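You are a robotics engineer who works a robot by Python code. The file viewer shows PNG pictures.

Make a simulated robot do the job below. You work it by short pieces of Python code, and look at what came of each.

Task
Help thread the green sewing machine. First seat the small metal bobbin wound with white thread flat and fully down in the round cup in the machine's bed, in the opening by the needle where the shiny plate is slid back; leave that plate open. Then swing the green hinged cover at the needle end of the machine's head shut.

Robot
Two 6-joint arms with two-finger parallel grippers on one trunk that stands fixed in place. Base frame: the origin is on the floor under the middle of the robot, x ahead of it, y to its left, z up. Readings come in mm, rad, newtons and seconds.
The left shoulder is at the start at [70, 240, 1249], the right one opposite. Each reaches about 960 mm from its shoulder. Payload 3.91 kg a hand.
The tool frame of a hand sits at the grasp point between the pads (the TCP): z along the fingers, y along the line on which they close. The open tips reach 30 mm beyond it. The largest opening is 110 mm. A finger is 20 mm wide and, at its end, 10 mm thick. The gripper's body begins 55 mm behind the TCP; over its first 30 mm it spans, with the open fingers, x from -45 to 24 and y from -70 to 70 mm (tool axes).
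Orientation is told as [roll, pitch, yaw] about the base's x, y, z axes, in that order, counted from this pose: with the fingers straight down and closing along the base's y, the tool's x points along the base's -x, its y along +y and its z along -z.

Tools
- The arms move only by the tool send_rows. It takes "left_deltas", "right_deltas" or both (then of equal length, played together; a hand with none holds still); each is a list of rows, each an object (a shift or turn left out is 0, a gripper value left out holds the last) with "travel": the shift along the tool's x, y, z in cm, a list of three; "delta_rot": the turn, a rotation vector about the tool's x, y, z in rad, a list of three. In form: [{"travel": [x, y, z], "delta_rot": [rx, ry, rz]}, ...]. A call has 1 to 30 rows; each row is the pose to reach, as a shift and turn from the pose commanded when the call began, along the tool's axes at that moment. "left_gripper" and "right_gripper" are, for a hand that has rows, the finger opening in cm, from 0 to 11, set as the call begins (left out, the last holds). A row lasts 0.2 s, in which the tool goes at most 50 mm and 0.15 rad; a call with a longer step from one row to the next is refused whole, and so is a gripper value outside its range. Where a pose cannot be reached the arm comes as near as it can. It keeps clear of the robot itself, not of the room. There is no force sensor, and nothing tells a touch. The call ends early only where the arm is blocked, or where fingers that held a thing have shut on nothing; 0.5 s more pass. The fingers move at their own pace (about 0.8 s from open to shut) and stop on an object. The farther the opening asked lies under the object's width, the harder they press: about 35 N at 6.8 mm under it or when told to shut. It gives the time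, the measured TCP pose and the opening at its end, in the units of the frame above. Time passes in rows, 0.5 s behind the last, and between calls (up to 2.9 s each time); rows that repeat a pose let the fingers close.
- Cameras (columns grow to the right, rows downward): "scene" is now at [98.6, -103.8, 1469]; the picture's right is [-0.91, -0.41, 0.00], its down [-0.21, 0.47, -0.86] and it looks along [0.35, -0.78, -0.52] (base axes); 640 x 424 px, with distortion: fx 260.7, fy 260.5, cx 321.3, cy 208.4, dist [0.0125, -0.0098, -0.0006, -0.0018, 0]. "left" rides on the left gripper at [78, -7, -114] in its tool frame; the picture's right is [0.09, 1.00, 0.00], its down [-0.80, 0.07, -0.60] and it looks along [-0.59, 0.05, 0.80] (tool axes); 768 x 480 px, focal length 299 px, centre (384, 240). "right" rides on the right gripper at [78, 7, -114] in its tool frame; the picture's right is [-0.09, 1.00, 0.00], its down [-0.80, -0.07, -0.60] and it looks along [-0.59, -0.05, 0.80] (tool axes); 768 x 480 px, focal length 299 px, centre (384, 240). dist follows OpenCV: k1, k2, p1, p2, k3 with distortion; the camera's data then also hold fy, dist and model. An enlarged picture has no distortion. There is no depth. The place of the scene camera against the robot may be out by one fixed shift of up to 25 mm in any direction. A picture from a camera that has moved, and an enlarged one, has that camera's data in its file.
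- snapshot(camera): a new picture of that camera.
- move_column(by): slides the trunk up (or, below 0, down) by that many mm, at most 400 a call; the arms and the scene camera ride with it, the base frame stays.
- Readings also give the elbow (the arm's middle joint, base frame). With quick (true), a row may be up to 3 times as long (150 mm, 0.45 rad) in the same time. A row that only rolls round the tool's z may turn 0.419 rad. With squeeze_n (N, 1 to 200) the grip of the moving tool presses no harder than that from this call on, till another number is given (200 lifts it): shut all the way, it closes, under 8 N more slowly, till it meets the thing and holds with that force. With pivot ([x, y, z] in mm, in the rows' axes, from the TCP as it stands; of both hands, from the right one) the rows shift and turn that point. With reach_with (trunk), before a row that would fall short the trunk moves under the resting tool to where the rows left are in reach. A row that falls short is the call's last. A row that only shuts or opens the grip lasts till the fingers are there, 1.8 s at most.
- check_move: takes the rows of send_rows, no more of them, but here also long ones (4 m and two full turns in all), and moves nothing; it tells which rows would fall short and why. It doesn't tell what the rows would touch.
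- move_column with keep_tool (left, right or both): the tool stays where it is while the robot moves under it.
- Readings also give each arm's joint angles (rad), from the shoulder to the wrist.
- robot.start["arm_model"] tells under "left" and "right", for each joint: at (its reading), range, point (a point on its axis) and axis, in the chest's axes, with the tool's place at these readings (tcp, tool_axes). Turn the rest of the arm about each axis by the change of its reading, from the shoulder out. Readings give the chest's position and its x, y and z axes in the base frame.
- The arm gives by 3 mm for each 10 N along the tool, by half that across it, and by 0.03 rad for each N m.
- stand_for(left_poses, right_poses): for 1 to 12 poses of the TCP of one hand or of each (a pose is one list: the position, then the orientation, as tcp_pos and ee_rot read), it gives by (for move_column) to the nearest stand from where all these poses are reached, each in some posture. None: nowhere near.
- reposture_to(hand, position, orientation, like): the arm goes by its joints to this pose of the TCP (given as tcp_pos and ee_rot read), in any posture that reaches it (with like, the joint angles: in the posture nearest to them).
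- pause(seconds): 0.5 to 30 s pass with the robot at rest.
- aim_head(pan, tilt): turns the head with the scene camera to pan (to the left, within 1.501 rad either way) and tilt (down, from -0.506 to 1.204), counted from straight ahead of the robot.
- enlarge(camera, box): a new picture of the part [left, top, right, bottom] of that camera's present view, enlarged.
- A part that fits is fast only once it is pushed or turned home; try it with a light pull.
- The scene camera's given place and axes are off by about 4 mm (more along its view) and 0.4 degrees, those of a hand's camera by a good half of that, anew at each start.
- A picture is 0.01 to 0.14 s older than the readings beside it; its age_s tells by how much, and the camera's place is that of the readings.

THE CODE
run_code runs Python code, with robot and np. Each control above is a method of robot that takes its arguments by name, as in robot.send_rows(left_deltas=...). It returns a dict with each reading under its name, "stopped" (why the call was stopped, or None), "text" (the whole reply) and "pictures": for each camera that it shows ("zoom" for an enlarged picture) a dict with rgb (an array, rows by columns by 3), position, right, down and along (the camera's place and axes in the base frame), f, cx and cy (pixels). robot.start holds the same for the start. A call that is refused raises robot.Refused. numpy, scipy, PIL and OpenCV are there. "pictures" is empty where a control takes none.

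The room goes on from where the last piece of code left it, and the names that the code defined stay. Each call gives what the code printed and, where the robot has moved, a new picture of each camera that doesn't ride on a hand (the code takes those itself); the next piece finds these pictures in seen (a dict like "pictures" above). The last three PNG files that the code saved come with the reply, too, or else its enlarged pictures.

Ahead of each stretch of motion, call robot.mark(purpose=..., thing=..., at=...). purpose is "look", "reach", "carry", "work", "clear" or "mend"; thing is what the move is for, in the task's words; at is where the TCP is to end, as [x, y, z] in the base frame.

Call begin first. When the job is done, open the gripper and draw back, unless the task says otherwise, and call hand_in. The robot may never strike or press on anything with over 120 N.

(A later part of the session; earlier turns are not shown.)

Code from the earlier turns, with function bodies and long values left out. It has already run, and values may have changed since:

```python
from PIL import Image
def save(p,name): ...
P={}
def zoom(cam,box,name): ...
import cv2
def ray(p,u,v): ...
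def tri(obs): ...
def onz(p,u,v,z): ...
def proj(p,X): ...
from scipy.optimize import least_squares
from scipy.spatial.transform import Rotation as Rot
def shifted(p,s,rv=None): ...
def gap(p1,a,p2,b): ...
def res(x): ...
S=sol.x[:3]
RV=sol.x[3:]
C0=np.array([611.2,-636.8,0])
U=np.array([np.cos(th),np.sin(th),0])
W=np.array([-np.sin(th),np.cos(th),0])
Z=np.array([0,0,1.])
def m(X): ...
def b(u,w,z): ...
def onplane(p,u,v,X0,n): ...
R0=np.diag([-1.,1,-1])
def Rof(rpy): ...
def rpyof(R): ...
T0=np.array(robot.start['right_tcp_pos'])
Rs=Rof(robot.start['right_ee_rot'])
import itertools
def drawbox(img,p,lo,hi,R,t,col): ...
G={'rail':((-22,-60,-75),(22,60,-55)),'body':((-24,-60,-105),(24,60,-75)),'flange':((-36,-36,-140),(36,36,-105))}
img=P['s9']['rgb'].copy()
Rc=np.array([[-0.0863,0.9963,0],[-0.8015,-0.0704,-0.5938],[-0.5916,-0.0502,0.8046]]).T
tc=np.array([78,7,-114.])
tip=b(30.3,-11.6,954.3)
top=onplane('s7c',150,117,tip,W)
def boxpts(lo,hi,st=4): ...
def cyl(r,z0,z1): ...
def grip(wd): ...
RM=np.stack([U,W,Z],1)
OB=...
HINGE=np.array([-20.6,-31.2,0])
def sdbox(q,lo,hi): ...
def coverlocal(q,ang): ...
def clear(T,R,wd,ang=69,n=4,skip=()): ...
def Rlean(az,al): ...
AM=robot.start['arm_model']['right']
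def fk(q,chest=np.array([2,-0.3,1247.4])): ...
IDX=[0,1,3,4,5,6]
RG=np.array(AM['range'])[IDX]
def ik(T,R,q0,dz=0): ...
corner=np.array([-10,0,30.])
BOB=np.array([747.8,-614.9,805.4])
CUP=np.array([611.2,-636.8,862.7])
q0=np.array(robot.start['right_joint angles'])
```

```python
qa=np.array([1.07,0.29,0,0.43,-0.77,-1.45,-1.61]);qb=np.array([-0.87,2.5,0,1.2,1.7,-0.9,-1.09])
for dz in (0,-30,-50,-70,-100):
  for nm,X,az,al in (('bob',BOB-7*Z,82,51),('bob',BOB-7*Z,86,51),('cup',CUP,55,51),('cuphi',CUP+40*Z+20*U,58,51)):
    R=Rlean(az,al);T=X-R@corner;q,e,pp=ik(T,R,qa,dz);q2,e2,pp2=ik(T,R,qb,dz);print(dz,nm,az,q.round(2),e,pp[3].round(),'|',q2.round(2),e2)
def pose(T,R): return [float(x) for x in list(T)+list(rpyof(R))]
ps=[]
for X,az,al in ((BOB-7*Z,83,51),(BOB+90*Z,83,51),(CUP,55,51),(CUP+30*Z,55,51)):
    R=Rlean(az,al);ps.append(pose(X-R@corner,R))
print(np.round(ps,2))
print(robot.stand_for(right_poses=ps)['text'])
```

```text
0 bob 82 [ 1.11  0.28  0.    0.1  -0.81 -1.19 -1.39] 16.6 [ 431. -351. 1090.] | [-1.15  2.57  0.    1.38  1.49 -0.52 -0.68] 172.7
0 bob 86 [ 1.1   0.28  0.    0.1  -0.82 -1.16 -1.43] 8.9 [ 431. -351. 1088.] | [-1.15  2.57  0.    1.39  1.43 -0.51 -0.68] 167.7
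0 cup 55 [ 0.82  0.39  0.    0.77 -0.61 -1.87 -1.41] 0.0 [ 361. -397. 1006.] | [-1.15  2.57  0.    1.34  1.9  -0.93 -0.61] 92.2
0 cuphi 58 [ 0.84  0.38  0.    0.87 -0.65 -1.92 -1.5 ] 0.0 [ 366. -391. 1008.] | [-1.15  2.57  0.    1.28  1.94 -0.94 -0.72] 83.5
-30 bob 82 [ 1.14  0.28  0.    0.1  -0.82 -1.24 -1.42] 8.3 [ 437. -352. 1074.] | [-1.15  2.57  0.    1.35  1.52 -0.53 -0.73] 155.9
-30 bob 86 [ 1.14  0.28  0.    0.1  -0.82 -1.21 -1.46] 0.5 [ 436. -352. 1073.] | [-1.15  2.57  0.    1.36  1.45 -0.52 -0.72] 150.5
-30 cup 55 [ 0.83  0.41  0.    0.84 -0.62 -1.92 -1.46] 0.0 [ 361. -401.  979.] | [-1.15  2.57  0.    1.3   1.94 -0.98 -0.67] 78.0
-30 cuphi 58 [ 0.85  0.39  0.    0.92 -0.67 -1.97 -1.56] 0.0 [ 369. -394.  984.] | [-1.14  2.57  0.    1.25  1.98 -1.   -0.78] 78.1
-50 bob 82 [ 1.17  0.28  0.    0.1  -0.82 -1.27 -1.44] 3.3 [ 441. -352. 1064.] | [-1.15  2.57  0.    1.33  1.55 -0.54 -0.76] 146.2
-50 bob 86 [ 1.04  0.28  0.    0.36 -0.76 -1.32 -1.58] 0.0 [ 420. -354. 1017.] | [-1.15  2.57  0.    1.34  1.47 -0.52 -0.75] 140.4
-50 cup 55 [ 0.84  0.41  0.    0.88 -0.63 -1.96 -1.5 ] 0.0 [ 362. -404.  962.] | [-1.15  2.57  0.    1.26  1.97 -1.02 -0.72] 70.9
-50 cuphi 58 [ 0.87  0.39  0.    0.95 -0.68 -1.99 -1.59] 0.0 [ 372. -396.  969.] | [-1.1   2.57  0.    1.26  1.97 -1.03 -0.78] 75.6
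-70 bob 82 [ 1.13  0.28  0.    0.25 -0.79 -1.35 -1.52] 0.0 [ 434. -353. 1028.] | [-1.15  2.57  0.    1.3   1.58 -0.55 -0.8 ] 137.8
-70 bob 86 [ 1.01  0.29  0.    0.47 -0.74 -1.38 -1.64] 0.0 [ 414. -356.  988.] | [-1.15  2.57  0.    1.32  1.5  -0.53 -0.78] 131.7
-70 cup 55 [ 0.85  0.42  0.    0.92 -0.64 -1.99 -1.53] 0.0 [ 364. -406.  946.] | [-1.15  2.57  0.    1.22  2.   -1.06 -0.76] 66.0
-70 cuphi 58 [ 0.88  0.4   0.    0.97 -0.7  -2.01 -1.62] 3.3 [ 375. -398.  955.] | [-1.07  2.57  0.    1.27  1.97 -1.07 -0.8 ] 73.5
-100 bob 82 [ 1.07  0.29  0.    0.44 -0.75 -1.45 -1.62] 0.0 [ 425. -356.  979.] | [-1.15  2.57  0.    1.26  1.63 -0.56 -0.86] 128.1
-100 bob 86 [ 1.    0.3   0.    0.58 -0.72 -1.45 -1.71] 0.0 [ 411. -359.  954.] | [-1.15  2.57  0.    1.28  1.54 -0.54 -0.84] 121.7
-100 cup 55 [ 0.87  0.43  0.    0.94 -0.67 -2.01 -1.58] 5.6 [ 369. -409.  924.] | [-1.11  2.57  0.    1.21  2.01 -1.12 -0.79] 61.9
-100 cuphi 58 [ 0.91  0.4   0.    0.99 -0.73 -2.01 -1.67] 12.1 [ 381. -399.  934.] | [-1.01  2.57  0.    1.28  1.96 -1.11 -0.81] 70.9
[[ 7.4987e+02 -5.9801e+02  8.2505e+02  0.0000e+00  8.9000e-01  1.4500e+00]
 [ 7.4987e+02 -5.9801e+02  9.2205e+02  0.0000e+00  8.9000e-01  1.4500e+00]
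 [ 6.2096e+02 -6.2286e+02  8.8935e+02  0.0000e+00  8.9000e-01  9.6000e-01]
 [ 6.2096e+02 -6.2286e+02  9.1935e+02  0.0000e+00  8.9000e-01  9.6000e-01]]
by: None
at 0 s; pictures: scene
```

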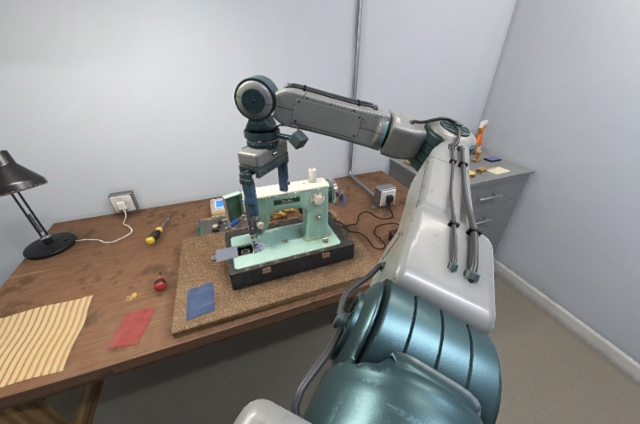

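```python
for nm,X,az,al in (('bob',BOB-7*Z,80,51),('bob',BOB-7*Z,83,51),('bob',BOB-7*Z,86,51),('bob',BOB-7*Z,90,51),('bobhi',BOB+90*Z,83,51),('bobhi',BOB+90*Z,86,51),('cup',CUP,46,51),('cup',CUP,55,51),('cup',CUP,62,51),('cuphi',CUP+30*Z,55,51),('cuphi',CUP+30*Z,62,51),('cup',CUP,136,51)):
    R=Rlean(az,al);print(nm,az,al,robot.stand_for(right_poses=[pose(X-R@corner,R)])['text'])
```

```text
bob 80 51 by: None
bob 83 51 by: -300.0
bob 86 51 by: -300.0
bob 90 51 by: -300.0
bobhi 83 51 by: -200.0
bobhi 86 51 by: -200.0
cup 46 51 by: None
cup 55 51 by: 0.0
cup 62 51 by: -100.0
cuphi 55 51 by: 0.0
cuphi 62 51 by: 0.0
cup 136 51 by: 0.0
at 0 s; pictures: scene
```

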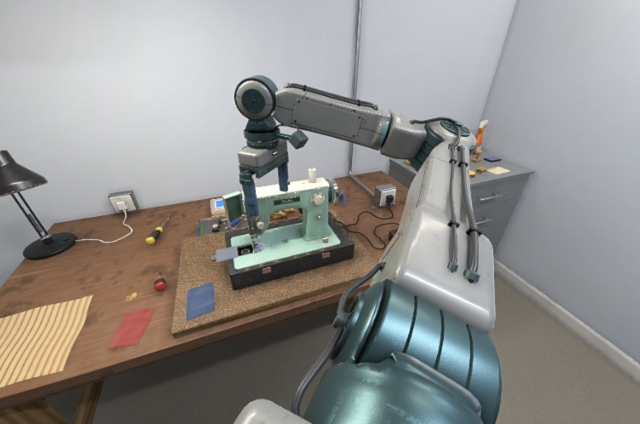

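```python
sc=shifted(robot.start['pictures']['scene'],S,RV)
print('table edge',[m(onz(sc,u,v,775)) for u,v in((20,392),(170,346),(330,299))])
print('spool',m(onplane('s3c',454,222,b(0,0,0),W)))
OB['spool']=((-290,-30,1088),(-230,30,1150))
def rows_to(T0,R0_,poses):
    return [{'travel':[float(x) for x in R0_.T@(T-T0)/10],'delta_rot':[float(x) for x in Rot.from_matrix(R0_.T@R).as_rotvec()]} for T,R in poses]
Rp=Rlean(84,51);Tp=BOB-7*Z-Rp@corner
for Tg in (Tp+[-10,30,200],Tp+[-20,40,280],Tp+[-30,40,370]):
    q,e,pp=ik(Tg,Rp,qa,0);print(Tg.round(),q.round(2),e)
    for s in np.linspace(0,1,9):
        t,r,pp=fk(q0+(q-q0)*s);print('  ',t.round(),pp[3].round(),clear(t,r,110,n=1))
print(robot.check_move(right_deltas=rows_to(T0,Rs,[(Tp+[-20,40,280],Rp)]))['text'])
```

```text
table edge [array([562.9, 206.8, 775. ]), array([242.8, 209.7, 775. ]), array([-222.5,  228.7,  775. ])]
spool [-249.4    0.  1139.4]
[ 740. -568. 1025.] [ 1.    0.28  0.    0.86 -0.74 -1.7  -1.86] 0.0
   [ 401. -526. 1203.] [  73. -646. 1302.] [(171.1, 'fing', 'head')]
   [ 458. -591. 1191.] [  97. -649. 1235.] [(97.9, 'fing', 'head')]
   [ 505. -651. 1170.] [ 131. -638. 1174.] [(65.3, 'fing', 'head')]
   [ 545. -696. 1138.] [ 175. -616. 1122.] [(7.0, 'fing', 'head')]
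   [ 582. -720. 1099.] [ 224. -581. 1082.] [(-29.5, 'fing', 'head')]
   [ 618. -718. 1059.] [ 276. -536. 1054.] [(-29.4, 'fing', 'head')]
   [ 657. -690. 1029.] [ 328. -482. 1041.] [(-10.8, 'fing', 'head')]
   [ 698. -639. 1016.] [ 374. -420. 1041.] [(-10.4, 'fing', 'cover')]
   [ 740. -568. 1025.] [ 413. -352. 1054.] [(39.6, 'fing', 'cover')]
[ 730. -558. 1105.] [ 1.06  0.28  0.    0.99 -0.77 -1.82 -2.  ] 0.0
   [ 401. -526. 1203.] [  73. -646. 1302.] [(171.1, 'fing', 'head')]
   [ 455. -588. 1193.] [  97. -649. 1235.] [(102.5, 'fing', 'head')]
   [ 501. -643. 1178.] [ 133. -638. 1175.] [(74.6, 'fing', 'head')]
   [ 541. -684. 1154.] [ 177. -616. 1124.] [(25.9, 'fing', 'head')]
   [ 578. -705. 1126.] [ 229. -581. 1086.] [(-17.9, 'fing', 'head')]
   [ 616. -702. 1099.] [ 283. -536. 1061.] [(-29.5, 'fing', 'head')]
   [ 654. -675. 1083.] [ 336. -482. 1051.] [(-9.7, 'fing', 'head')]
   [ 693. -626. 1083.] [ 384. -420. 1056.] [(-4.6, 'fing', 'cover')]
   [ 730. -558. 1105.] [ 423. -352. 1073.] [(48.4, 'fing', 'cover')]
[ 720. -558. 1195.] [ 1.17  0.28  0.    1.03 -0.83 -1.91 -2.13] 0.0
   [ 401. -526. 1203.] [  73. -646. 1302.] [(171.1, 'fing', 'head')]
   [ 454. -588. 1199.] [  97. -649. 1236.] [(108.1, 'fing', 'head')]
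   [ 499. -643. 1191.] [ 134. -639. 1178.] [(89.4, 'fing', 'head')]
   [ 539. -683. 1177.] [ 182. -616. 1130.] [(44.3, 'fing', 'head')]
   [ 576. -703. 1159.] [ 237. -582. 1096.] [(11.0, 'fing', 'head')]
   [ 614. -700. 1146.] [ 295. -537. 1078.] [(-4.1, 'fing', 'head')]
   [ 652. -674. 1143.] [ 351. -483. 1076.] [(0.3, 'fing', 'head')]
   [ 688. -625. 1158.] [ 401. -422. 1089.] [(37.7, 'fing', 'cover')]
   [ 720. -558. 1195.] [ 440. -354. 1115.] [(107.0, 'fing', 'cover')]
right hand would fall short: row 1 (row 1: joint 2 at its end (1 is at the shoulder); short by 192.0 mm and 0.942 rad; another posture of the arm reaches the last pose; with reach_with the robot looks for a place from which the rows are in reach)
at 0 s; pictures: scene
```

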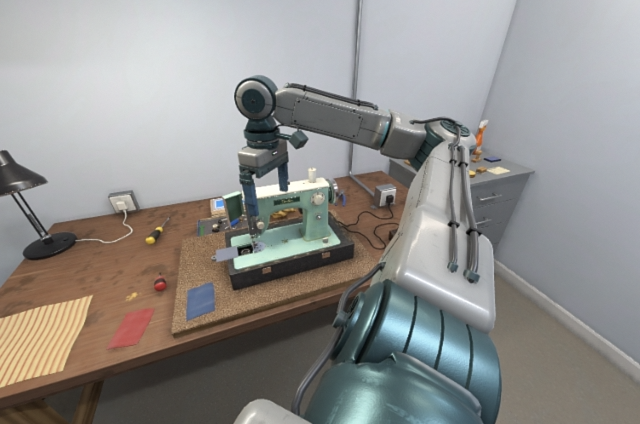

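```python
for Tg,az,al in (((520,-480,1170),140,25),((560,-450,1150),120,35),((600,-440,1130),110,42),((640,-440,1110),100,48),((480,-490,1180),150,15)):
    Tg=np.array(Tg,float);Rg=Rlean(az,al)
    q,e,pp=ik(Tg,Rg,np.array([0.5,0.7,0,1.7,0,-1.7,-1.5]),0);print(Tg.round(),az,al,q.round(2),e)
    for s in np.linspace(0,1,7):
        t,r,pp=fk(q0+(q-q0)*s);print('  ',t.round(),r[:,2].round(2),pp[3].round(),clear(t,r,110,n=1))
```

```text
[ 520. -480. 1170.] 140 25 [ 0.57  1.03  0.    2.09  0.95 -2.01 -2.13] 33.1
   [ 401. -526. 1203.] [ 0.  0. -1.] [  73. -646. 1302.] [(171.1, 'fing', 'head')]
   [ 416. -529. 1187.] [ 0.07 -0.04 -1.  ] [  87. -649. 1260.] [(142.1, 'fing', 'head')]
   [ 434. -528. 1174.] [ 0.14 -0.08 -0.99] [ 104. -647. 1219.] [(125.7, 'fing', 'head')]
   [ 453. -524. 1165.] [ 0.22 -0.11 -0.97] [ 124. -641. 1181.] [(118.0, 'fing', 'head')]
   [ 473. -516. 1160.] [ 0.3  -0.15 -0.94] [ 147. -629. 1145.] [(132.5, 'fing', 'head')]
   [ 492. -505. 1159.] [ 0.37 -0.17 -0.91] [ 173. -613. 1112.] [(143.9, 'fing', 'lever')]
   [ 510. -492. 1161.] [ 0.44 -0.2  -0.88] [ 200. -592. 1083.] [(123.8, 'fing', 'head')]
[ 560. -450. 1150.] 120 35 [ 0.57  0.62  0.    2.09  0.17 -2.01 -2.22] 64.9
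   [ 401. -526. 1203.] [ 0.  0. -1.] [  73. -646. 1302.] [(171.1, 'fing', 'head')]
   [ 433. -538. 1170.] [ 0.12 -0.09 -0.99] [  97. -649. 1233.] [(119.2, 'fing', 'head')]
   [ 467. -540. 1146.] [ 0.24 -0.17 -0.96] [ 125. -638. 1168.] [(87.0, 'fing', 'head')]
   [ 501. -533. 1130.] [ 0.35 -0.25 -0.9 ] [ 158. -615. 1108.] [(78.4, 'fing', 'head')]
   [ 531. -518. 1122.] [ 0.44 -0.32 -0.84] [ 194. -580. 1056.] [(106.9, 'fing', 'head')]
   [ 555. -497. 1122.] [ 0.51 -0.39 -0.77] [ 230. -534. 1012.] [(99.2, 'fing', 'lever')]
   [ 571. -471. 1128.] [ 0.54 -0.45 -0.71] [ 266. -479.  979.] [(108.4, 'fing', 'head')]
[ 600. -440. 1130.] 110 42 [ 0.69  0.21  0.    1.88 -0.64 -2.01 -2.49] 31.3
   [ 401. -526. 1203.] [ 0.  0. -1.] [  73. -646. 1302.] [(171.1, 'fing', 'head')]
   [ 454. -557. 1162.] [ 0.18 -0.13 -0.97] [ 107. -646. 1208.] [(93.6, 'fing', 'head')]
   [ 506. -568. 1133.] [ 0.33 -0.27 -0.91] [ 152. -621. 1122.] [(50.4, 'fing', 'head')]
   [ 552. -562. 1114.] [ 0.41 -0.39 -0.82] [ 202. -573. 1050.] [(52.0, 'fing', 'head')]
   [ 587. -538. 1106.] [ 0.43 -0.52 -0.74] [ 255. -505.  996.] [(66.9, 'fing', 'lever')]
   [ 607. -496. 1108.] [ 0.39 -0.62 -0.68] [ 303. -420.  963.] [(93.1, 'fing', 'lever')]
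   [ 611. -439. 1122.] [ 0.3  -0.7  -0.65] [ 342. -325.  953.] [(144.2, 'fing', 'head')]
[ 640. -440. 1110.] 100 48 [ 0.77  0.15  0.    1.67 -0.79 -2.01 -2.35] 3.8
   [ 401. -526. 1203.] [ 0.  0. -1.] [  73. -646. 1302.] [(171.1, 'fing', 'head')]
   [ 460. -569. 1165.] [ 0.19 -0.14 -0.97] [ 109. -646. 1205.] [(86.3, 'fing', 'head')]
   [ 516. -593. 1133.] [ 0.32 -0.29 -0.9 ] [ 158. -618. 1118.] [(41.6, 'fing', 'head')]
   [ 565. -592. 1108.] [ 0.36 -0.43 -0.83] [ 215. -566. 1047.] [(30.8, 'fing', 'head')]
   [ 604. -566. 1092.] [ 0.33 -0.55 -0.76] [ 273. -493.  998.] [(33.9, 'fing', 'cover')]
   [ 630. -515. 1091.] [ 0.25 -0.66 -0.71] [ 326. -403.  973.] [(85.2, 'fing', 'lever')]
   [ 641. -440. 1109.] [ 0.14 -0.74 -0.66] [ 367. -302.  972.] [(151.8, 'fing', 'cover')]
[ 480. -490. 1180.] 150 15 [ 0.56  1.2   0.    2.06  1.28 -2.01 -2.18] 22.3
   [ 401. -526. 1203.] [ 0.  0. -1.] [  73. -646. 1302.] [(171.1, 'fing', 'head')]
   [ 410. -526. 1193.] [ 0.05 -0.02 -1.  ] [  83. -649. 1270.] [(150.8, 'fing', 'head')]
   [ 420. -524. 1186.] [ 0.09 -0.03 -0.99] [  95. -649. 1240.] [(141.3, 'fing', 'head')]
   [ 432. -520. 1180.] [ 0.14 -0.05 -0.99] [ 109. -646. 1211.] [(138.9, 'fing', 'head')]
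   [ 444. -514. 1176.] [ 0.2  -0.06 -0.98] [ 126. -641. 1183.] [(153.1, 'fing', 'head')]
   [ 457. -506. 1174.] [ 0.25 -0.07 -0.97] [ 145. -632. 1157.] [(173.7, 'fing', 'head')]
   [ 471. -497. 1174.] [ 0.3  -0.09 -0.95] [ 166. -622. 1133.] [(147.7, 'fing', 'head')]
at 0 s; pictures: none, as the robot has not moved
```

```python
for Tg,az,al in (((600,-460,1130),140,50),((620,-440,1110),130,51),((650,-430,1090),120,51),((580,-470,1150),150,45)):
    Tg=np.array(Tg,float);Rg=Rlean(az,al)
    q,e,pp=ik(Tg,Rg,np.array([0.5,0.7,0,1.7,0,-1.7,-1.5]),0);print(Tg.round(),az,al,q.round(2),e)
    for s in np.linspace(0,1,7):
        t,r,pp=fk(q0+(q-q0)*s);print('  ',t.round(),r[:,2].round(2),pp[3].round(),clear(t,r,110,n=1))
    Te=Tp+[0,15,200]
    for s in np.linspace(0,1,6)[1:]:
        t=Tg+(Te-Tg)*s;r=Rlean(az+(84-az)*s,al+(51-al)*s);q,e,pp=ik(t,r,q,0);print('     ',t.round(),q.round(2),e,clear(t,r,50,n=1))
```

```text
[ 600. -460. 1130.] 140 50 [ 0.59  0.5   0.    2.04 -0.02 -1.92 -2.58] 0.0
   [ 401. -526. 1203.] [ 0.  0. -1.] [  73. -646. 1302.] [(171.1, 'fing', 'head')]
   [ 441. -540. 1167.] [ 0.15 -0.09 -0.98] [ 100. -648. 1226.] [(111.4, 'fing', 'head')]
   [ 483. -542. 1141.] [ 0.29 -0.17 -0.94] [ 132. -634. 1154.] [(75.3, 'fing', 'head')]
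   [ 523. -533. 1125.] [ 0.42 -0.25 -0.87] [ 170. -604. 1089.] [(83.1, 'fing', 'head')]
   [ 557. -515. 1118.] [ 0.51 -0.33 -0.79] [ 209. -560. 1034.] [(87.5, 'fing', 'lever')]
   [ 584. -491. 1121.] [ 0.57 -0.41 -0.71] [ 249. -504.  991.] [(87.9, 'fing', 'head')]
   [ 600. -460. 1130.] [ 0.59 -0.49 -0.64] [ 287. -437.  962.] [(108.1, 'fing', 'head')]
      [ 630. -485. 1109.] [ 0.63  0.43  0.    1.88 -0.23 -1.86 -2.53] 0.0 [(96.1, 'fing', 'cover')]
      [ 660. -509. 1088.] [ 0.68  0.37  0.    1.69 -0.4  -1.81 -2.42] 0.0 [(69.3, 'fing', 'cover')]
      [ 690. -534. 1067.] [ 0.76  0.33  0.    1.46 -0.54 -1.76 -2.28] 0.0 [(53.9, 'fing', 'cover')]
      [ 720. -558. 1046.] [ 0.88  0.31  0.    1.17 -0.65 -1.72 -2.09] 0.0 [(46.4, 'fing', 'cover')]
      [ 750. -583. 1025.] [ 1.05  0.29  0.    0.76 -0.74 -1.65 -1.84] 0.0 [(54.6, 'fing', 'cover')]
[ 620. -440. 1110.] 130 51 [ 0.61  0.3   0.    1.96 -0.35 -1.89 -2.6 ] 0.0
   [ 401. -526. 1203.] [ 0.  0. -1.] [  73. -646. 1302.] [(171.1, 'fing', 'head')]
   [ 450. -546. 1161.] [ 0.17 -0.1  -0.98] [ 104. -647. 1213.] [(99.2, 'fing', 'head')]
   [ 500. -551. 1129.] [ 0.33 -0.2  -0.92] [ 143. -626. 1131.] [(55.3, 'fing', 'head')]
   [ 546. -541. 1109.] [ 0.44 -0.3  -0.84] [ 187. -584. 1059.] [(71.6, 'fing', 'cover')]
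   [ 584. -518. 1100.] [ 0.51 -0.4  -0.76] [ 233. -524. 1001.] [(77.4, 'fing', 'lever')]
   [ 609. -484. 1100.] [ 0.53 -0.5  -0.68] [ 276. -449.  962.] [(93.1, 'fing', 'lever')]
   [ 620. -440. 1110.] [ 0.5  -0.6  -0.63] [ 312. -362.  941.] [(128.9, 'fing', 'head')]
      [ 646. -469. 1093.] [ 0.65  0.3   0.    1.8  -0.45 -1.84 -2.49] 0.0 [(109.5, 'fing', 'cover')]
      [ 672. -497. 1076.] [ 0.71  0.29  0.    1.61 -0.54 -1.8  -2.36] 0.0 [(83.7, 'fing', 'cover')]
      [ 698. -526. 1059.] [ 0.79  0.29  0.    1.39 -0.61 -1.76 -2.22] 0.0 [(65.0, 'fing', 'cover')]
      [ 724. -554. 1042.] [ 0.89  0.29  0.    1.13 -0.68 -1.72 -2.05] 0.0 [(52.2, 'fing', 'cover')]
      [ 750. -583. 1025.] [ 1.05  0.29  0.    0.76 -0.74 -1.65 -1.84] 0.0 [(54.6, 'fing', 'cover')]
[ 650. -430. 1090.] 120 51 [ 0.66  0.18  0.    1.8  -0.58 -1.84 -2.51] 0.0
   [ 401. -526. 1203.] [ 0.  0. -1.] [  73. -646. 1302.] [(171.1, 'fing', 'head')]
   [ 459. -556. 1159.] [ 0.2  -0.11 -0.97] [ 108. -646. 1206.] [(88.4, 'fing', 'head')]
   [ 517. -568. 1124.] [ 0.35 -0.22 -0.91] [ 152. -620. 1118.] [(38.0, 'fing', 'head')]
   [ 568. -560. 1097.] [ 0.44 -0.34 -0.83] [ 201. -570. 1043.] [(41.8, 'fing', 'cover')]
   [ 609. -534. 1082.] [ 0.47 -0.46 -0.75] [ 252. -499.  988.] [(67.8, 'fing', 'lever')]
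   [ 637. -490. 1079.] [ 0.45 -0.57 -0.68] [ 298. -412.  954.] [(96.8, 'fing', 'cover')]
   [ 650. -430. 1090.] [ 0.39 -0.67 -0.63] [ 334. -313.  943.] [(136.8, 'fing', 'cover')]
      [ 670. -461. 1077.] [ 0.7   0.21  0.    1.65 -0.61 -1.82 -2.39] 0.0 [(119.6, 'fing', 'cover')]
      [ 690. -491. 1064.] [ 0.76  0.24  0.    1.49 -0.64 -1.79 -2.27] 0.0 [(94.4, 'fing', 'cover')]
      [ 710. -522. 1051.] [ 0.83  0.26  0.    1.3  -0.67 -1.76 -2.15] 0.0 [(74.3, 'fing', 'cover')]
      [ 730. -552. 1038.] [ 0.92  0.28  0.    1.07 -0.7  -1.72 -2.01] 0.0 [(57.7, 'fing', 'cover')]
      [ 750. -583. 1025.] [ 1.05  0.29  0.    0.76 -0.74 -1.65 -1.84] 0.0 [(54.6, 'fing', 'cover')]
[ 580. -470. 1150.] 150 45 [ 0.6   0.7   0.    2.07  0.36 -1.94 -2.54] 0.0
   [ 401. -526. 1203.] [ 0.  0. -1.] [  73. -646. 1302.] [(171.1, 'fing', 'head')]
   [ 432. -535. 1175.] [ 0.12 -0.07 -0.99] [  95. -649. 1238.] [(123.6, 'fing', 'head')]
   [ 465. -535. 1155.] [ 0.25 -0.13 -0.96] [ 122. -640. 1178.] [(95.4, 'fing', 'head')]
   [ 499. -527. 1142.] [ 0.36 -0.19 -0.91] [ 154. -621. 1123.] [(98.4, 'fing', 'head')]
   [ 531. -513. 1138.] [ 0.47 -0.24 -0.85] [ 189. -591. 1074.] [(108.9, 'fing', 'lever')]
   [ 559. -494. 1141.] [ 0.55 -0.3  -0.78] [ 227. -552. 1033.] [(93.3, 'fing', 'head')]
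   [ 580. -470. 1150.] [ 0.61 -0.35 -0.71] [ 264. -504. 1002.] [(103.9, 'fing', 'head')]
      [ 614. -493. 1125.] [ 0.63  0.56  0.    1.93  0.04 -1.92 -2.54] 0.0 [(95.5, 'fing', 'cover')]
      [ 648. -515. 1100.] [ 0.68  0.45  0.    1.75 -0.22 -1.85 -2.47] 0.0 [(63.6, 'fing', 'cover')]
      [ 682. -538. 1075.] [ 0.75  0.37  0.    1.51 -0.43 -1.78 -2.33] 0.0 [(46.9, 'fing', 'cover')]
      [ 716. -560. 1050.] [ 0.86  0.32  0.    1.21 -0.6  -1.72 -2.12] 0.0 [(42.4, 'fing', 'cover')]
      [ 750. -583. 1025.] [ 1.05  0.29  0.    0.76 -0.74 -1.65 -1.84] 0.0 [(54.6, 'fing', 'cover')]
at 0 s; pictures: none, as the robot has not moved
```

```python
Tg=np.array([600,-460,1130.]);Rg=Rlean(140,50)
robot.mark(purpose='reach',thing='small metal bobbin',at=[float(x) for x in Tp.round()])
st=robot.reposture_to(hand='right',position=[float(x) for x in Tg],orientation=[float(x) for x in rpyof(Rg)],like=[0.59,0.5,0,2.04,-0.02,-1.92,-2.58])
print(st['text'])
def snap(cam,name):
    r=robot.snapshot(camera=cam);p=r['pictures'][cam];P[name]=p;save(p,name+'.png');return r
r=snap('right','h1');print(r.keys())
```

```text
Traceback (most recent call last):
  File "code15", line 4, in <module>
    st=robot.reposture_to(hand='right',position=[float(x) for x in Tg],orientation=[float(x) for x in rpyof(Rg)],like=[0.59,0.5,0,2.04,-0.02,-1.92,-2.58])
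Refused: it found no way there; nothing moved
at 0 s; pictures: scene
```

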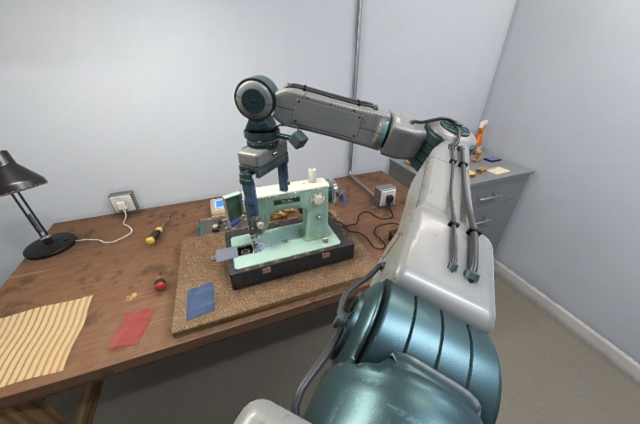

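```python
for Tg,az,al in (((600,-460,1130),140,50),((620,-440,1110),130,51),((600,-460,1130),150,60),((620,-450,1100),140,58),((620,-440,1050),140,51),((660,-480,1060),125,51)):
    Tg=np.array(Tg,float);Rg=Rlean(az,al)
    q,e,pp=ik(Tg,Rg,np.array([0.5,0.7,0,1.7,0,-1.7,-1.5]),0);print(Tg.round(),az,al,q.round(2),e,robot.stand_for(right_poses=[pose(Tg,Rg)])['text'])
    print('   ',min(clear(*fk(q0+(q-q0)*s)[:2],110,n=1) for s in np.linspace(0,1,11)))
    print('   ',robot.check_move(right_deltas=rows_to(T0,Rs,[(Tg,Rg)]))['text'])
```

```text
[ 600. -460. 1130.] 140 50 [ 0.59  0.5   0.    2.04 -0.02 -1.92 -2.58] 0.0 by: 0.0
    [(70.6, 'fing', 'head')]
    right hand would fall short: row 1 (row 1: joint 2 at its end (1 is at the shoulder); short by 92.0 mm and 1.03 rad; another posture of the arm reaches the last pose; with reach_with the robot looks for a place from which the rows are in reach)
[ 620. -440. 1110.] 130 51 [ 0.61  0.3   0.    1.96 -0.35 -1.89 -2.6 ] 0.0 by: 0.0
    [(52.5, 'fing', 'head')]
    right hand would fall short: row 1 (row 1: joint 2 at its end (1 is at the shoulder); short by 135.0 mm and 1.274 rad; another posture of the arm reaches the last pose; with reach_with the robot looks for a place from which the rows are in reach)
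[ 600. -460. 1130.] 150 60 [ 0.46  0.62  0.    2.12  0.1  -1.65 -2.56] 0.0 by: 0.0
    [(80.7, 'fing', 'head')]
    right hand would fall short: row 1 (row 1: joint 2 at its end (1 is at the shoulder); short by 86.0 mm and 1.047 rad; another posture of the arm reaches the last pose; with reach_with the robot looks for a place from which the rows are in reach)
[ 620. -450. 1100.] 140 58 [ 0.5   0.41  0.    2.03 -0.19 -1.7  -2.59] 0.0 by: 0.0
    [(62.2, 'fing', 'head')]
    right hand would fall short: row 1 (row 1: joint 2 at its end (1 is at the shoulder); short by 132.0 mm and 1.326 rad; another posture of the arm reaches the last pose; with reach_with the robot looks for a place from which the rows are in reach)
[ 620. -440. 1050.] 140 51 [ 0.45  0.38  0.    1.98 -0.16 -1.72 -2.57] 0.0 by: 0.0
    [(54.8, 'fing', 'head')]
    right hand would fall short: row 1 (row 1: joint 2 at its end (1 is at the shoulder); short by 137.0 mm and 1.239 rad; another posture of the arm reaches the last pose; with reach_with the robot looks for a place from which the rows are in reach)
[ 660. -480. 1060.] 125 51 [ 0.6   0.34  0.    1.75 -0.36 -1.73 -2.46] 0.0 by: 0.0
    [(27.2, 'fing', 'head')]
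    right hand would fall short: row 1 (row 1: joint 2 at its end (1 is at the shoulder); short by 155.0 mm and 1.187 rad; another posture of the arm reaches the last pose; with reach_with the robot looks for a place from which the rows are in reach)
at 0 s; pictures: scene
```

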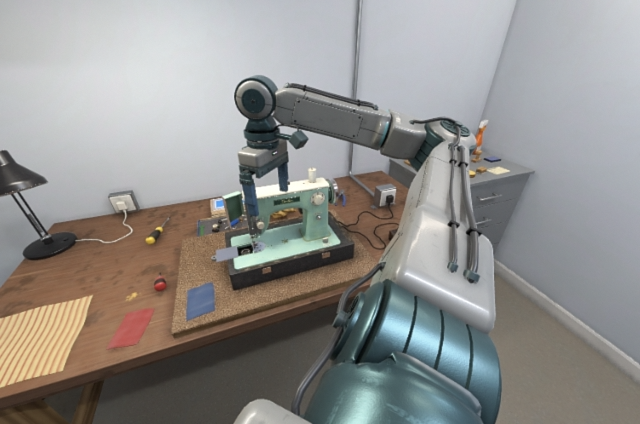

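```python
def snap(cam,name):
    r=robot.snapshot(camera=cam);p=r['pictures'][cam];P[name]=p;save(p,name+'.png');return r
st=None
for Tg,az,al in (((620,-450,1100),140,58),((600,-460,1130),150,60)):
    Tg=np.array(Tg,float);Rg=Rlean(az,al)
    q,e,pp=ik(Tg,Rg,np.array([0.5,0.7,0,1.7,0,-1.7,-1.5]),0)
    try:
        st=robot.reposture_to(hand='right',position=[float(x) for x in Tg],orientation=[float(x) for x in rpyof(Rg)],like=[float(x) for x in q])
        print(st['text']);r=snap('right','h1');print(r.keys());break
    except robot.Refused as ex: print(Tg,ex)
```

```text
[ 620. -450. 1100.] it found no way there; nothing moved
clock: 3.6
left_tcp_pos: [449.6, 378.4, 1138.4]
left_ee_rot: [0.002, 0.002, 0.0]
left_width: 109.7
left_joint angles: [-0.304, 2.515, 0.0, 2.131, 2.295, -0.845, 0.429]
left_elbow: [186.3, 480.5, 1558.8]
right_tcp_pos: [601.5, -460.2, 1130.8]
right_ee_rot: [0.001, 1.047, 2.615]
right_width: 110.2
right_joint angles: [-0.571, 2.515, 0.0, 2.135, 0.483, -0.888, -0.717]
right_elbow: [265.5, -477.8, 1518.8]
trunk travel left (down, up): [-744.0, 196.0]
chest position: [4.3, -0.2, 1247.3]
chest axes: [[1.0, 0.0, -0.0024], [0.0, 1.0, 0.0002], [0.0024, -0.0002, 1.0]]
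head pan, tilt: [-1.154, 0.543]
dict_keys(['stopped', 'text', 'taken', 'pictures'])
at 4 s; pictures: scene, h1.png
```

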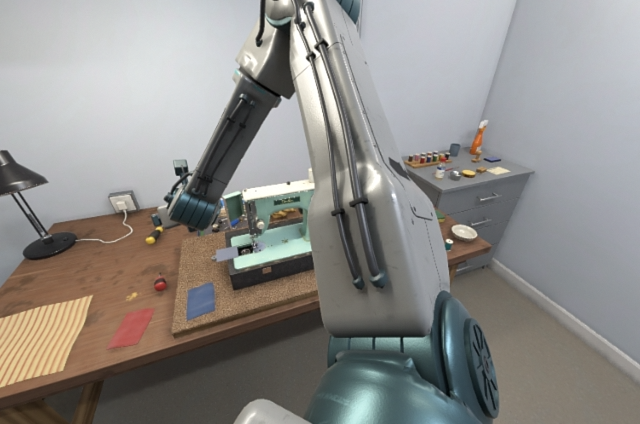

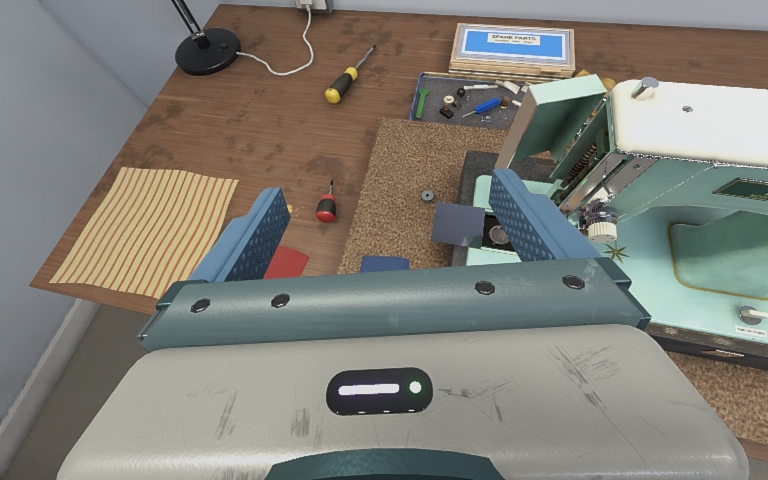

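```python
zoom('right',[400,175,528,255],'h1a')
zoom('right',[470,60,710,210],'h1b')
zoom('right',[403,181,451,211],'h1c')
q1=np.array(st['right_joint angles']);T1=np.array(st['right_tcp_pos'])
print(fk(q1)[0])
for Tg,az,al in (((600,-460,1130),150,60),((620,-400,1130),140,58),((650,-400,1130),130,55),((650,-380,1180),130,60)):
    Tg=np.array(Tg,float);Rg=Rlean(az,al)
    q,e,pp=ik(Tg,Rg,np.array([0.5,0.7,0,1.7,0,-1.7,-1.5]),0);print(Tg.round(),az,al,q.round(2),e)
    for s in np.linspace(0,1,9):
        t,r,pp=fk(q1+(q-q1)*s);print('  ',t.round(),r[:,2].round(2),pp[3].round(),clear(t,r,110,n=1))
```

```text
h1a {'position': array([ 543.5, -435.3, 1255.3]), 'right': array([-0.5403, -0.8381, -0.0748]), 'down': array([-0.7557,  0.5225, -0.3948]), 'along': array([ 0.37  , -0.1568, -0.9157]), 'f': 1792.6, 'cx': -96.0, 'cy': 390.0, 'age_s': 0.044} (480, 768, 3)
h1b {'position': array([ 543.5, -435.3, 1255.3]), 'right': array([-0.5403, -0.8381, -0.0748]), 'down': array([-0.7557,  0.5225, -0.3948]), 'along': array([ 0.37  , -0.1568, -0.9157]), 'f': 956.1, 'cx': -275.2, 'cy': 576.0, 'age_s': 0.044} (480, 768, 3)
h1c {'position': array([ 543.5, -435.3, 1255.3]), 'right': array([-0.5403, -0.8381, -0.0748]), 'down': array([-0.7557,  0.5225, -0.3948]), 'along': array([ 0.37  , -0.1568, -0.9157]), 'f': 4780.3, 'cx': -304.0, 'cy': 944.0, 'age_s': 0.044} (480, 768, 3)
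[ 596.60779635 -459.4674264  1133.51356964]
[ 600. -460. 1130.] 150 60 [ 0.46  0.62  0.    2.12  0.1  -1.65 -2.56] 0.0
   [ 597. -459. 1134.] [ 0.75 -0.43 -0.5 ] [ 265. -480. 1518.] [(108.4, 'fing', 'head')]
   [ 584. -511. 1166.] [ 0.77 -0.49 -0.41] [ 201. -551. 1481.] [(78.8, 'fing', 'head')]
   [ 567. -552. 1181.] [ 0.76 -0.54 -0.35] [ 146. -605. 1419.] [(79.6, 'fing', 'head')]
   [ 551. -581. 1181.] [ 0.74 -0.59 -0.32] [ 106. -638. 1338.] [(78.6, 'fing', 'head')]
   [ 541. -593. 1170.] [ 0.72 -0.62 -0.32] [  89. -649. 1246.] [(67.8, 'fing', 'head')]
   [ 542. -588. 1152.] [ 0.7  -0.62 -0.35] [  97. -638. 1153.] [(53.4, 'fing', 'head')]
   [ 554. -563. 1135.] [ 0.7  -0.6  -0.39] [ 127. -604. 1068.] [(45.9, 'fing', 'head')]
   [ 575. -520. 1126.] [ 0.72 -0.53 -0.45] [ 176. -549. 1001.] [(54.3, 'fing', 'head')]
   [ 600. -460. 1130.] [ 0.75 -0.43 -0.5 ] [ 236. -478.  959.] [(107.3, 'fing', 'head')]
[ 620. -400. 1130.] 140 58 [ 0.58  0.22  0.    2.06 -0.37 -1.78 -2.73] 0.0
   [ 597. -459. 1134.] [ 0.75 -0.43 -0.5 ] [ 265. -480. 1518.] [(108.4, 'fing', 'head')]
   [ 586. -520. 1172.] [ 0.79 -0.49 -0.37] [ 191. -564. 1469.] [(77.4, 'fing', 'head')]
   [ 567. -569. 1188.] [ 0.78 -0.56 -0.27] [ 130. -621. 1386.] [(84.2, 'fing', 'head')]
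   [ 551. -601. 1184.] [ 0.75 -0.63 -0.2 ] [  94. -648. 1280.] [(81.1, 'fing', 'head')]
   [ 543. -612. 1166.] [ 0.69 -0.69 -0.19] [  90. -641. 1167.] [(63.0, 'fing', 'head')]
   [ 548. -597. 1141.] [ 0.64 -0.73 -0.23] [ 118. -602. 1062.] [(42.6, 'fing', 'head')]
   [ 566. -556. 1120.] [ 0.62 -0.72 -0.32] [ 172. -533.  980.] [(43.6, 'fing', 'head')]
   [ 594. -489. 1114.] [ 0.62 -0.66 -0.43] [ 240. -440.  933.] [(80.0, 'fing', 'head')]
   [ 620. -400. 1130.] [ 0.65 -0.55 -0.53] [ 307. -331.  926.] [(163.2, 'fing', 'cover')]
[ 650. -400. 1130.] 130 55 [ 0.68  0.13  0.    1.9  -0.56 -1.8  -2.68] 0.0
   [ 597. -459. 1134.] [ 0.75 -0.43 -0.5 ] [ 265. -480. 1518.] [(108.4, 'fing', 'head')]
   [ 591. -529. 1183.] [ 0.8  -0.5  -0.34] [ 187. -567. 1467.] [(82.6, 'fing', 'head')]
   [ 574. -589. 1207.] [ 0.78 -0.59 -0.2 ] [ 124. -625. 1379.] [(101.3, 'fing', 'head')]
   [ 555. -632. 1204.] [ 0.72 -0.69 -0.12] [  92. -649. 1267.] [(99.3, 'fing', 'head')]
   [ 546. -650. 1179.] [ 0.63 -0.77 -0.12] [  95. -637. 1150.] [(73.9, 'fing', 'head')]
   [ 554. -636. 1146.] [ 0.55 -0.82 -0.18] [ 134. -590. 1045.] [(37.9, 'fing', 'head')]
   [ 580. -588. 1117.] [ 0.5  -0.81 -0.3 ] [ 199. -512.  970.] [(20.4, 'fing', 'head')]
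   [ 616. -508. 1109.] [ 0.49 -0.75 -0.44] [ 274. -411.  936.] [(65.0, 'fing', 'head')]
   [ 650. -400. 1130.] [ 0.53 -0.63 -0.57] [ 341. -294.  945.] [(163.7, 'fing', 'cover')]
[ 650. -380. 1180.] 130 60 [ 0.75  0.05  0.    1.92 -0.69 -1.78 -2.77] 0.0
   [ 597. -459. 1134.] [ 0.75 -0.43 -0.5 ] [ 265. -480. 1518.] [(108.4, 'fing', 'head')]
   [ 592. -528. 1186.] [ 0.81 -0.49 -0.33] [ 184. -569. 1465.] [(85.9, 'fing', 'head')]
   [ 574. -587. 1212.] [ 0.8  -0.58 -0.18] [ 120. -628. 1372.] [(108.3, 'fing', 'head')]
   [ 557. -627. 1213.] [ 0.74 -0.67 -0.08] [  90. -649. 1255.] [(110.1, 'fing', 'head')]
   [ 550. -642. 1193.] [ 0.65 -0.76 -0.06] [ 100. -632. 1134.] [(89.3, 'fing', 'head')]
   [ 560. -624. 1165.] [ 0.56 -0.82 -0.12] [ 147. -578. 1030.] [(59.4, 'fing', 'head')]
   [ 587. -573. 1146.] [ 0.52 -0.83 -0.23] [ 220. -492.  962.] [(43.7, 'fing', 'head')]
   [ 622. -490. 1148.] [ 0.51 -0.77 -0.37] [ 299. -383.  940.] [(95.2, 'fing', 'head')]
   [ 650. -380. 1180.] [ 0.56 -0.66 -0.5 ] [ 364. -259.  963.] [(201.5, 'fing', 'cover')]
at 4 s; pictures: h1a.png, h1b.png, h1c.png
```

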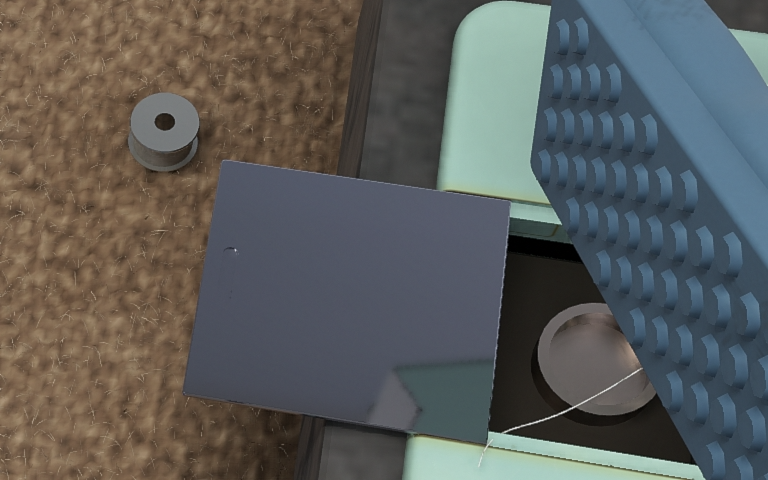

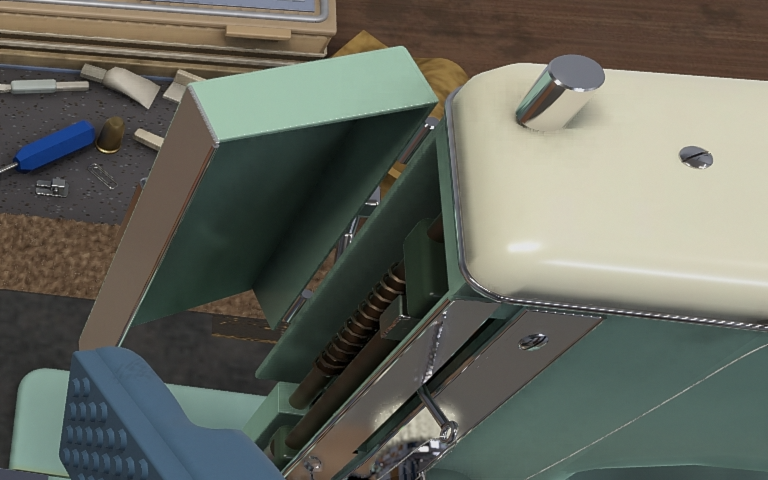

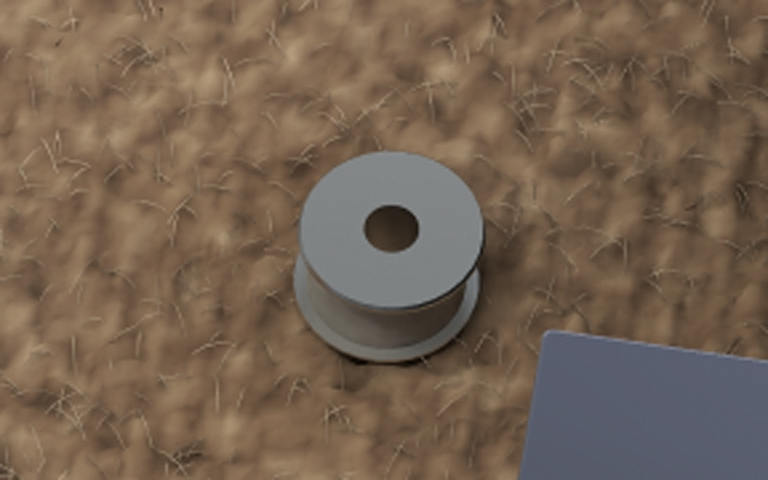

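```python
for k,o in {'bob':[('h1c',391,228),('r4',644,300),('s8c',230,221)],'bob2':[('h1c',391,228),('r4',644,300)],
 'pfo':[('h1a',222,160),('r1',480,390)],'pno':[('h1a',183,394),('r1',576,297)],'pfi':[('h1a',511,200),('r1',340,305)],'pni':[('h1a',487,444),('r1',433,204)],
 'freetop':[('h1b',216,144),('s7c',150,117)],'hingetop':[('h1b',438,102),('s7c',289,69)],'outerhinge':[('h1b',404,45),('s7c',263,51)],'outerfree':[('h1b',188,84),('s7c',127,96)],
 'outerfreebot':[('h1b',80,342),('s7c',177,335)],'lever':[('h1b',449,432),('r4',304,350)]}.items():
    X,e=tri(o);print(k,X,m(X),e)
print('knob',m(onz('h1b',545,118,1090)));kb=onz('h1b',545,118,1090);print(m(onplane('h1b',577,72,kb,W)))
OB['knob']=((-52,-22,1088),(-28,5,1112))
for Tg,az,al in (((610,-430,1150),148,60),((620,-420,1160),145,62),((600,-410,1150),150,60),((620,-420,1170),150,62)):
    Tg=np.array(Tg,float);Rg=Rlean(az,al)
    q,e,pp=ik(Tg,Rg,np.array([0.5,0.7,0,1.7,0,-1.7,-1.5]),0);print(Tg.round(),az,al,q.round(2),e,'up:',ik(Tg,Rg,q1,0)[1])
    print('   ',min(clear(*fk(q1+(q-q1)*s)[:2],110,n=1) for s in np.linspace(0,1,21)),max(np.linalg.norm(fk(q1+(q-q1)*s)[0]-T1) for s in np.linspace(0,1,21)))
```

```text
bob [ 753.  -618.6  801.4] [111.6 -89.4 801.4] [3.5, 3.1, 0.7]
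bob2 [ 751.7 -617.9  804. ] [111.2 -87.9 804. ] [3.2, 3.2]
pfo [ 703.2 -594.6  871.9] [ 94.3 -36.9 871.9] [3.5, 3.5]
pno [ 659.8 -551.4  870.4] [ 95.2  24.4 870.4] [2.8, 2.8]
pfi [ 655.3 -643.2  872.1] [ 26.  -36.2 872.1] [3.4, 3.4]
pni [ 611.4 -599.8  871.4] [ 26.8  25.6 871.4] [2.3, 2.3]
freetop [ 646.2 -628.6 1071.4] [  30.2  -19.5 1071.4] [1.4, 1.4]
hingetop [ 623.9 -679.4 1071.8] [ -21.8  -38.7 1071.8] [1.3, 1.3]
outerhinge [ 641.8 -686.5 1072.7] [ -14.5  -56.5 1072.7] [1.6, 1.6]
outerfree [ 665.5 -638.1 1071. ] [  36.8  -40.  1071. ] [1.3, 1.3]
outerfreebot [ 666.9 -639.8  961.4] [ 36.5 -42.2 961.4] [2.1, 2.1]
lever [ 559.6 -634.5 1043.3] [ -34.2   38.7 1043.3] [2.4, 2.4]
knob [ -32.4  -15.2 1090. ]
[ -31.1  -15.2 1101.4]
[ 610. -430. 1150.] 148 60 [ 0.56  0.45  0.    2.12 -0.06 -1.75 -2.68] 0.0 up: 19.8
    [(52.7, 'fing', 'head')] 158.65397386880372
[ 620. -420. 1160.] 145 62 [ 0.6   0.35  0.    2.1  -0.21 -1.74 -2.72] 0.0 up: 36.2
    [(52.7, 'fing', 'head')] 162.3595964652751
[ 600. -410. 1150.] 150 60 [ 0.55  0.41  0.    2.17 -0.08 -1.78 -2.71] 0.0 up: 24.6
    [(58.9, 'fing', 'head')] 149.22729896221418
[ 620. -420. 1170.] 150 62 [ 0.6   0.41  0.    2.11 -0.08 -1.74 -2.73] 0.0 up: 25.6
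    [(57.0, 'fing', 'head')] 159.4053932748714
at 4 s; pictures: none, as the robot has not moved
```

```python
Tg=np.array((620,-420,1160.));Rg=Rlean(145,62)
q,e,pp=ik(Tg,Rg,np.array([0.5,0.7,0,1.7,0,-1.7,-1.5]),0)
ST={'r':robot.start,'h1':st}
st=robot.reposture_to(hand='right',position=[float(x) for x in Tg],orientation=[float(x) for x in rpyof(Rg)],like=[float(x) for x in q])
print(st['text']);r=snap('right','h2');ST['h2']=st
```

```text
Traceback (most recent call last):
  File "code20", line 5, in <module>
    st=robot.reposture_to(hand='right',position=[float(x) for x in Tg],orientation=[float(x) for x in rpyof(Rg)],like=[float(x) for x in q])
Refused: it found no way there; nothing moved
at 4 s; pictures: scene
```

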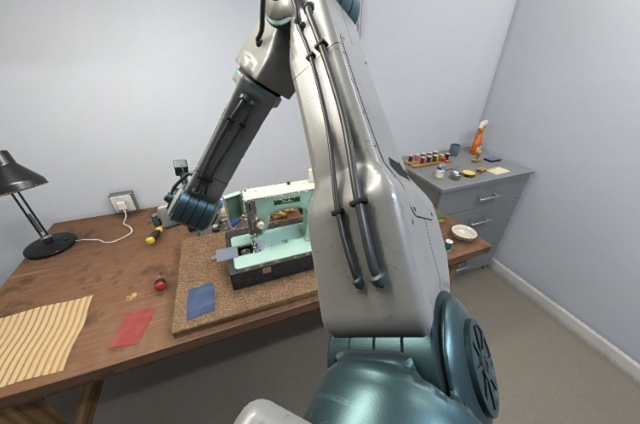

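```python
R1=Rof(st['right_ee_rot']);off=T1-fk(q1)[0]
path=[(fk(q1+(q-q1)*s)[0]+off,fk(q1+(q-q1)*s)[1]) for s in np.linspace(0,1,21)[1:]]
print(robot.check_move(right_deltas=rows_to(T1,R1,path))['text'])
def dev(qa_,qb_):
    a=fk(qa_)[0];b_=fk(qb_)[0];o=[]
    for s in np.linspace(0,1,21):
        t=fk(qa_+(qb_-qa_)*s)[0];k=np.clip((t-a)@(b_-a)/((b_-a)@(b_-a)),0,1);o.append((np.linalg.norm(t-a-k*(b_-a)),t[2]-min(a[2],b_[2])))
    o=np.array(o);return round(o[:,0].max()),round(o[:,1].min())
for Tg,az,al in (((600,-380,1200),160,70),((560,-400,1200),170,70),((620,-400,1250),155,80),((560,-380,1130),170,60),((640,-400,1200),160,70)):
    Tg=np.array(Tg,float);Rg=Rlean(az,al)
    q,e,pp=ik(Tg,Rg,np.array([0.5,0.7,0,1.7,0,-1.7,-1.5]),0);print(Tg.round(),az,al,q.round(2),e,'up:',ik(Tg,Rg,q1,0)[1])
    print('   ',min(clear(*fk(q1+(q-q1)*s)[:2],110,n=1) for s in np.linspace(0,1,21)),dev(q1,q))
    print('   ',robot.check_move(right_deltas=rows_to(T1,R1,[(Tg,Rg)]))['text'])
```

```text
right hand would fall short: row 19, 20 (row 19: joint 2 at its end (1 is at the shoulder); short by 36.0 mm and 0.052 rad; another posture of the arm reaches the last pose; with reach_with the robot looks for a place from which the rows are in reach)
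[ 600. -380. 1200.] 160 70 [ 0.57  0.41  0.    2.25  0.01 -1.66 -2.78] 0.0 up: 21.7
    [(74.5, 'fing', 'head')] (124, 0)
    right hand would fall short: row 1 (row 1: joint 2 at its end (1 is at the shoulder); short by 72.0 mm and 0.175 rad; another posture of the arm reaches the last pose; with reach_with the robot looks for a place from which the rows are in reach)
[ 560. -400. 1200.] 170 70 [ 0.43  0.84  0.    2.34  0.42 -1.48 -2.51] 0.0 up: 0.0
    [(81.8, 'fing', 'head')] (101, 0)
    every row is in reach
[ 620. -400. 1250.] 155 80 [ 0.64  0.38  0.    2.19 -0.13 -1.53 -2.8 ] 0.0 up: 27.0
    [(79.0, 'fing', 'knob')] (132, 0)
    right hand would fall short: row 1 (row 1: joint 2 at its end (1 is at the shoulder); short by 102.0 mm and 0.279 rad; another posture of the arm reaches the last pose; with reach_with the robot looks for a place from which the rows are in reach)
[ 560. -380. 1130.] 170 60 [ 0.37  0.67  0.    2.32  0.37 -1.6  -2.62] 0.0 up: 0.0
    [(70.7, 'fing', 'head')] (108, -17)
    every row is in reach
[ 640. -400. 1200.] 160 70 [ 0.61  0.43  0.    2.12  0.03 -1.56 -2.79] 0.0 up: 23.3
    [(55.6, 'fing', 'knob')] (141, 0)
    right hand would fall short: row 1 (row 1: joint 2 at its end (1 is at the shoulder); short by 74.0 mm and 0.175 rad; another posture of the arm reaches the last pose; with reach_with the robot looks for a place from which the rows are in reach)
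at 4 s; pictures: scene
```

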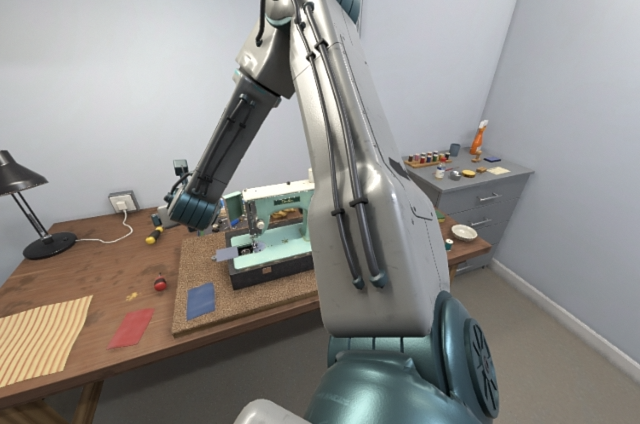

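```python
done=False
for Tg,az,al in (((620,-380,1130),160,65),((600,-380,1200),160,70),((600,-340,1150),165,68),((620,-400,1250),155,80),((570,-330,1180),170,72)):
    Tg=np.array(Tg,float);Rg=Rlean(az,al)
    q,e,pp=ik(Tg,Rg,np.array([0.5,0.7,0,1.7,0,-1.7,-1.5]),0);up=ik(Tg,Rg,q1,0)[1]
    cl=min(clear(*fk(q1+(q-q1)*s)[:2],110,n=1) for s in np.linspace(0,1,21))
    print(Tg.round(),az,al,q.round(2),e,'up:',up,cl,dev(q1,q))
    if e>0.5 or up<15 or cl[0][0]<50: continue
    try:
        st=robot.reposture_to(hand='right',position=[float(x) for x in Tg],orientation=[float(x) for x in rpyof(Rg)],like=[float(x) for x in q])
        print(st['text']);r=snap('right','h2');ST['h2']=st;done=True;break
    except robot.Refused as ex: print('   ',ex)
```

```text
[ 620. -380. 1130.] 160 65 [ 0.47  0.37  0.    2.16 -0.01 -1.56 -2.77] 0.0 up: 30.0 [(40.7, 'fing', 'head')] (125, -22)
[ 600. -380. 1200.] 160 70 [ 0.57  0.41  0.    2.25  0.01 -1.66 -2.78] 0.0 up: 21.7 [(74.5, 'fing', 'head')] (124, 0)
    it found no way there; nothing moved
[ 600. -340. 1150.] 165 68 [ 0.47  0.29  0.    2.27 -0.02 -1.58 -2.86] 0.0 up: 37.5 [(54.7, 'fing', 'head')] (109, -21)
    it found no way there; nothing moved
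[ 620. -400. 1250.] 155 80 [ 0.64  0.38  0.    2.19 -0.13 -1.53 -2.8 ] 0.0 up: 27.0 [(79.0, 'fing', 'knob')] (132, 0)
    it found no way there; nothing moved
[ 570. -330. 1180.] 170 72 [ 0.46  0.37  0.    2.38  0.1  -1.6  -2.82] 0.0 up: 22.6 [(70.0, 'fing', 'head')] (97, -4)
    it found no way there; nothing moved
at 4 s; pictures: scene
```

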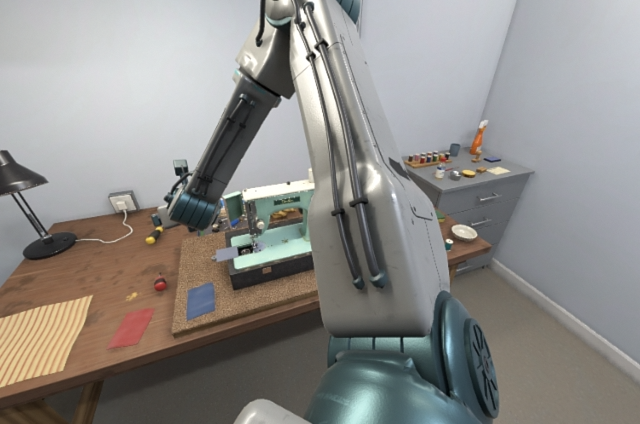

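```python
for Tg,az,al in (((470,-455,1030),160,55),((480,-450,1040),165,58),((500,-470,1030),165,58),((470,-440,1040),170,60)):
    Tg=np.array(Tg,float);Rg=Rlean(az,al)
    q,e,pp=ik(Tg,Rg,np.array([0.,0.9,0,2.2,0.5,-1.3,-2]),0);up=ik(Tg,Rg,q1,0)
    cl=min(clear(*fk(q1+(q-q1)*s)[:2],110,n=1) for s in np.linspace(0,1,21))
    print(Tg.round(),az,al,q.round(2),e,pp[3].round(),'up:',up[0].round(2),cl,dev(q1,q))
```

```text
[ 470. -455. 1030.] 160 55 [-0.41  1.57  0.    2.4   0.25 -1.14 -1.54] 2.8 [  88. -649. 1241.] up: [-0.41  1.57  0.    2.4   0.25 -1.14 -1.54] [(79.3, 'fing', 'lever')] (29, 0)
[ 480. -450. 1040.] 165 58 [-0.4   1.57  0.    2.39  0.2  -1.07 -1.57] 6.5 [  88. -649. 1241.] up: [-0.4   1.57  0.    2.39  0.2  -1.07 -1.57] [(81.7, 'fing', 'lever')] (28, 0)
[ 500. -470. 1030.] 165 58 [-0.41  1.57  0.    2.3   0.2  -0.97 -1.58] 3.6 [  88. -649. 1241.] up: [-0.41  1.57  0.    2.3   0.2  -0.97 -1.58] [(69.2, 'fing', 'lever')] (26, 0)
[ 470. -440. 1040.] 170 60 [-0.44  1.57  0.    2.41  0.1  -1.05 -1.55] 15.5 [  88. -649. 1240.] up: [-0.44  1.57  0.    2.41  0.1  -1.05 -1.55] [(87.0, 'fing', 'lever')] (28, 0)
at 4 s; pictures: none, as the robot has not moved
```

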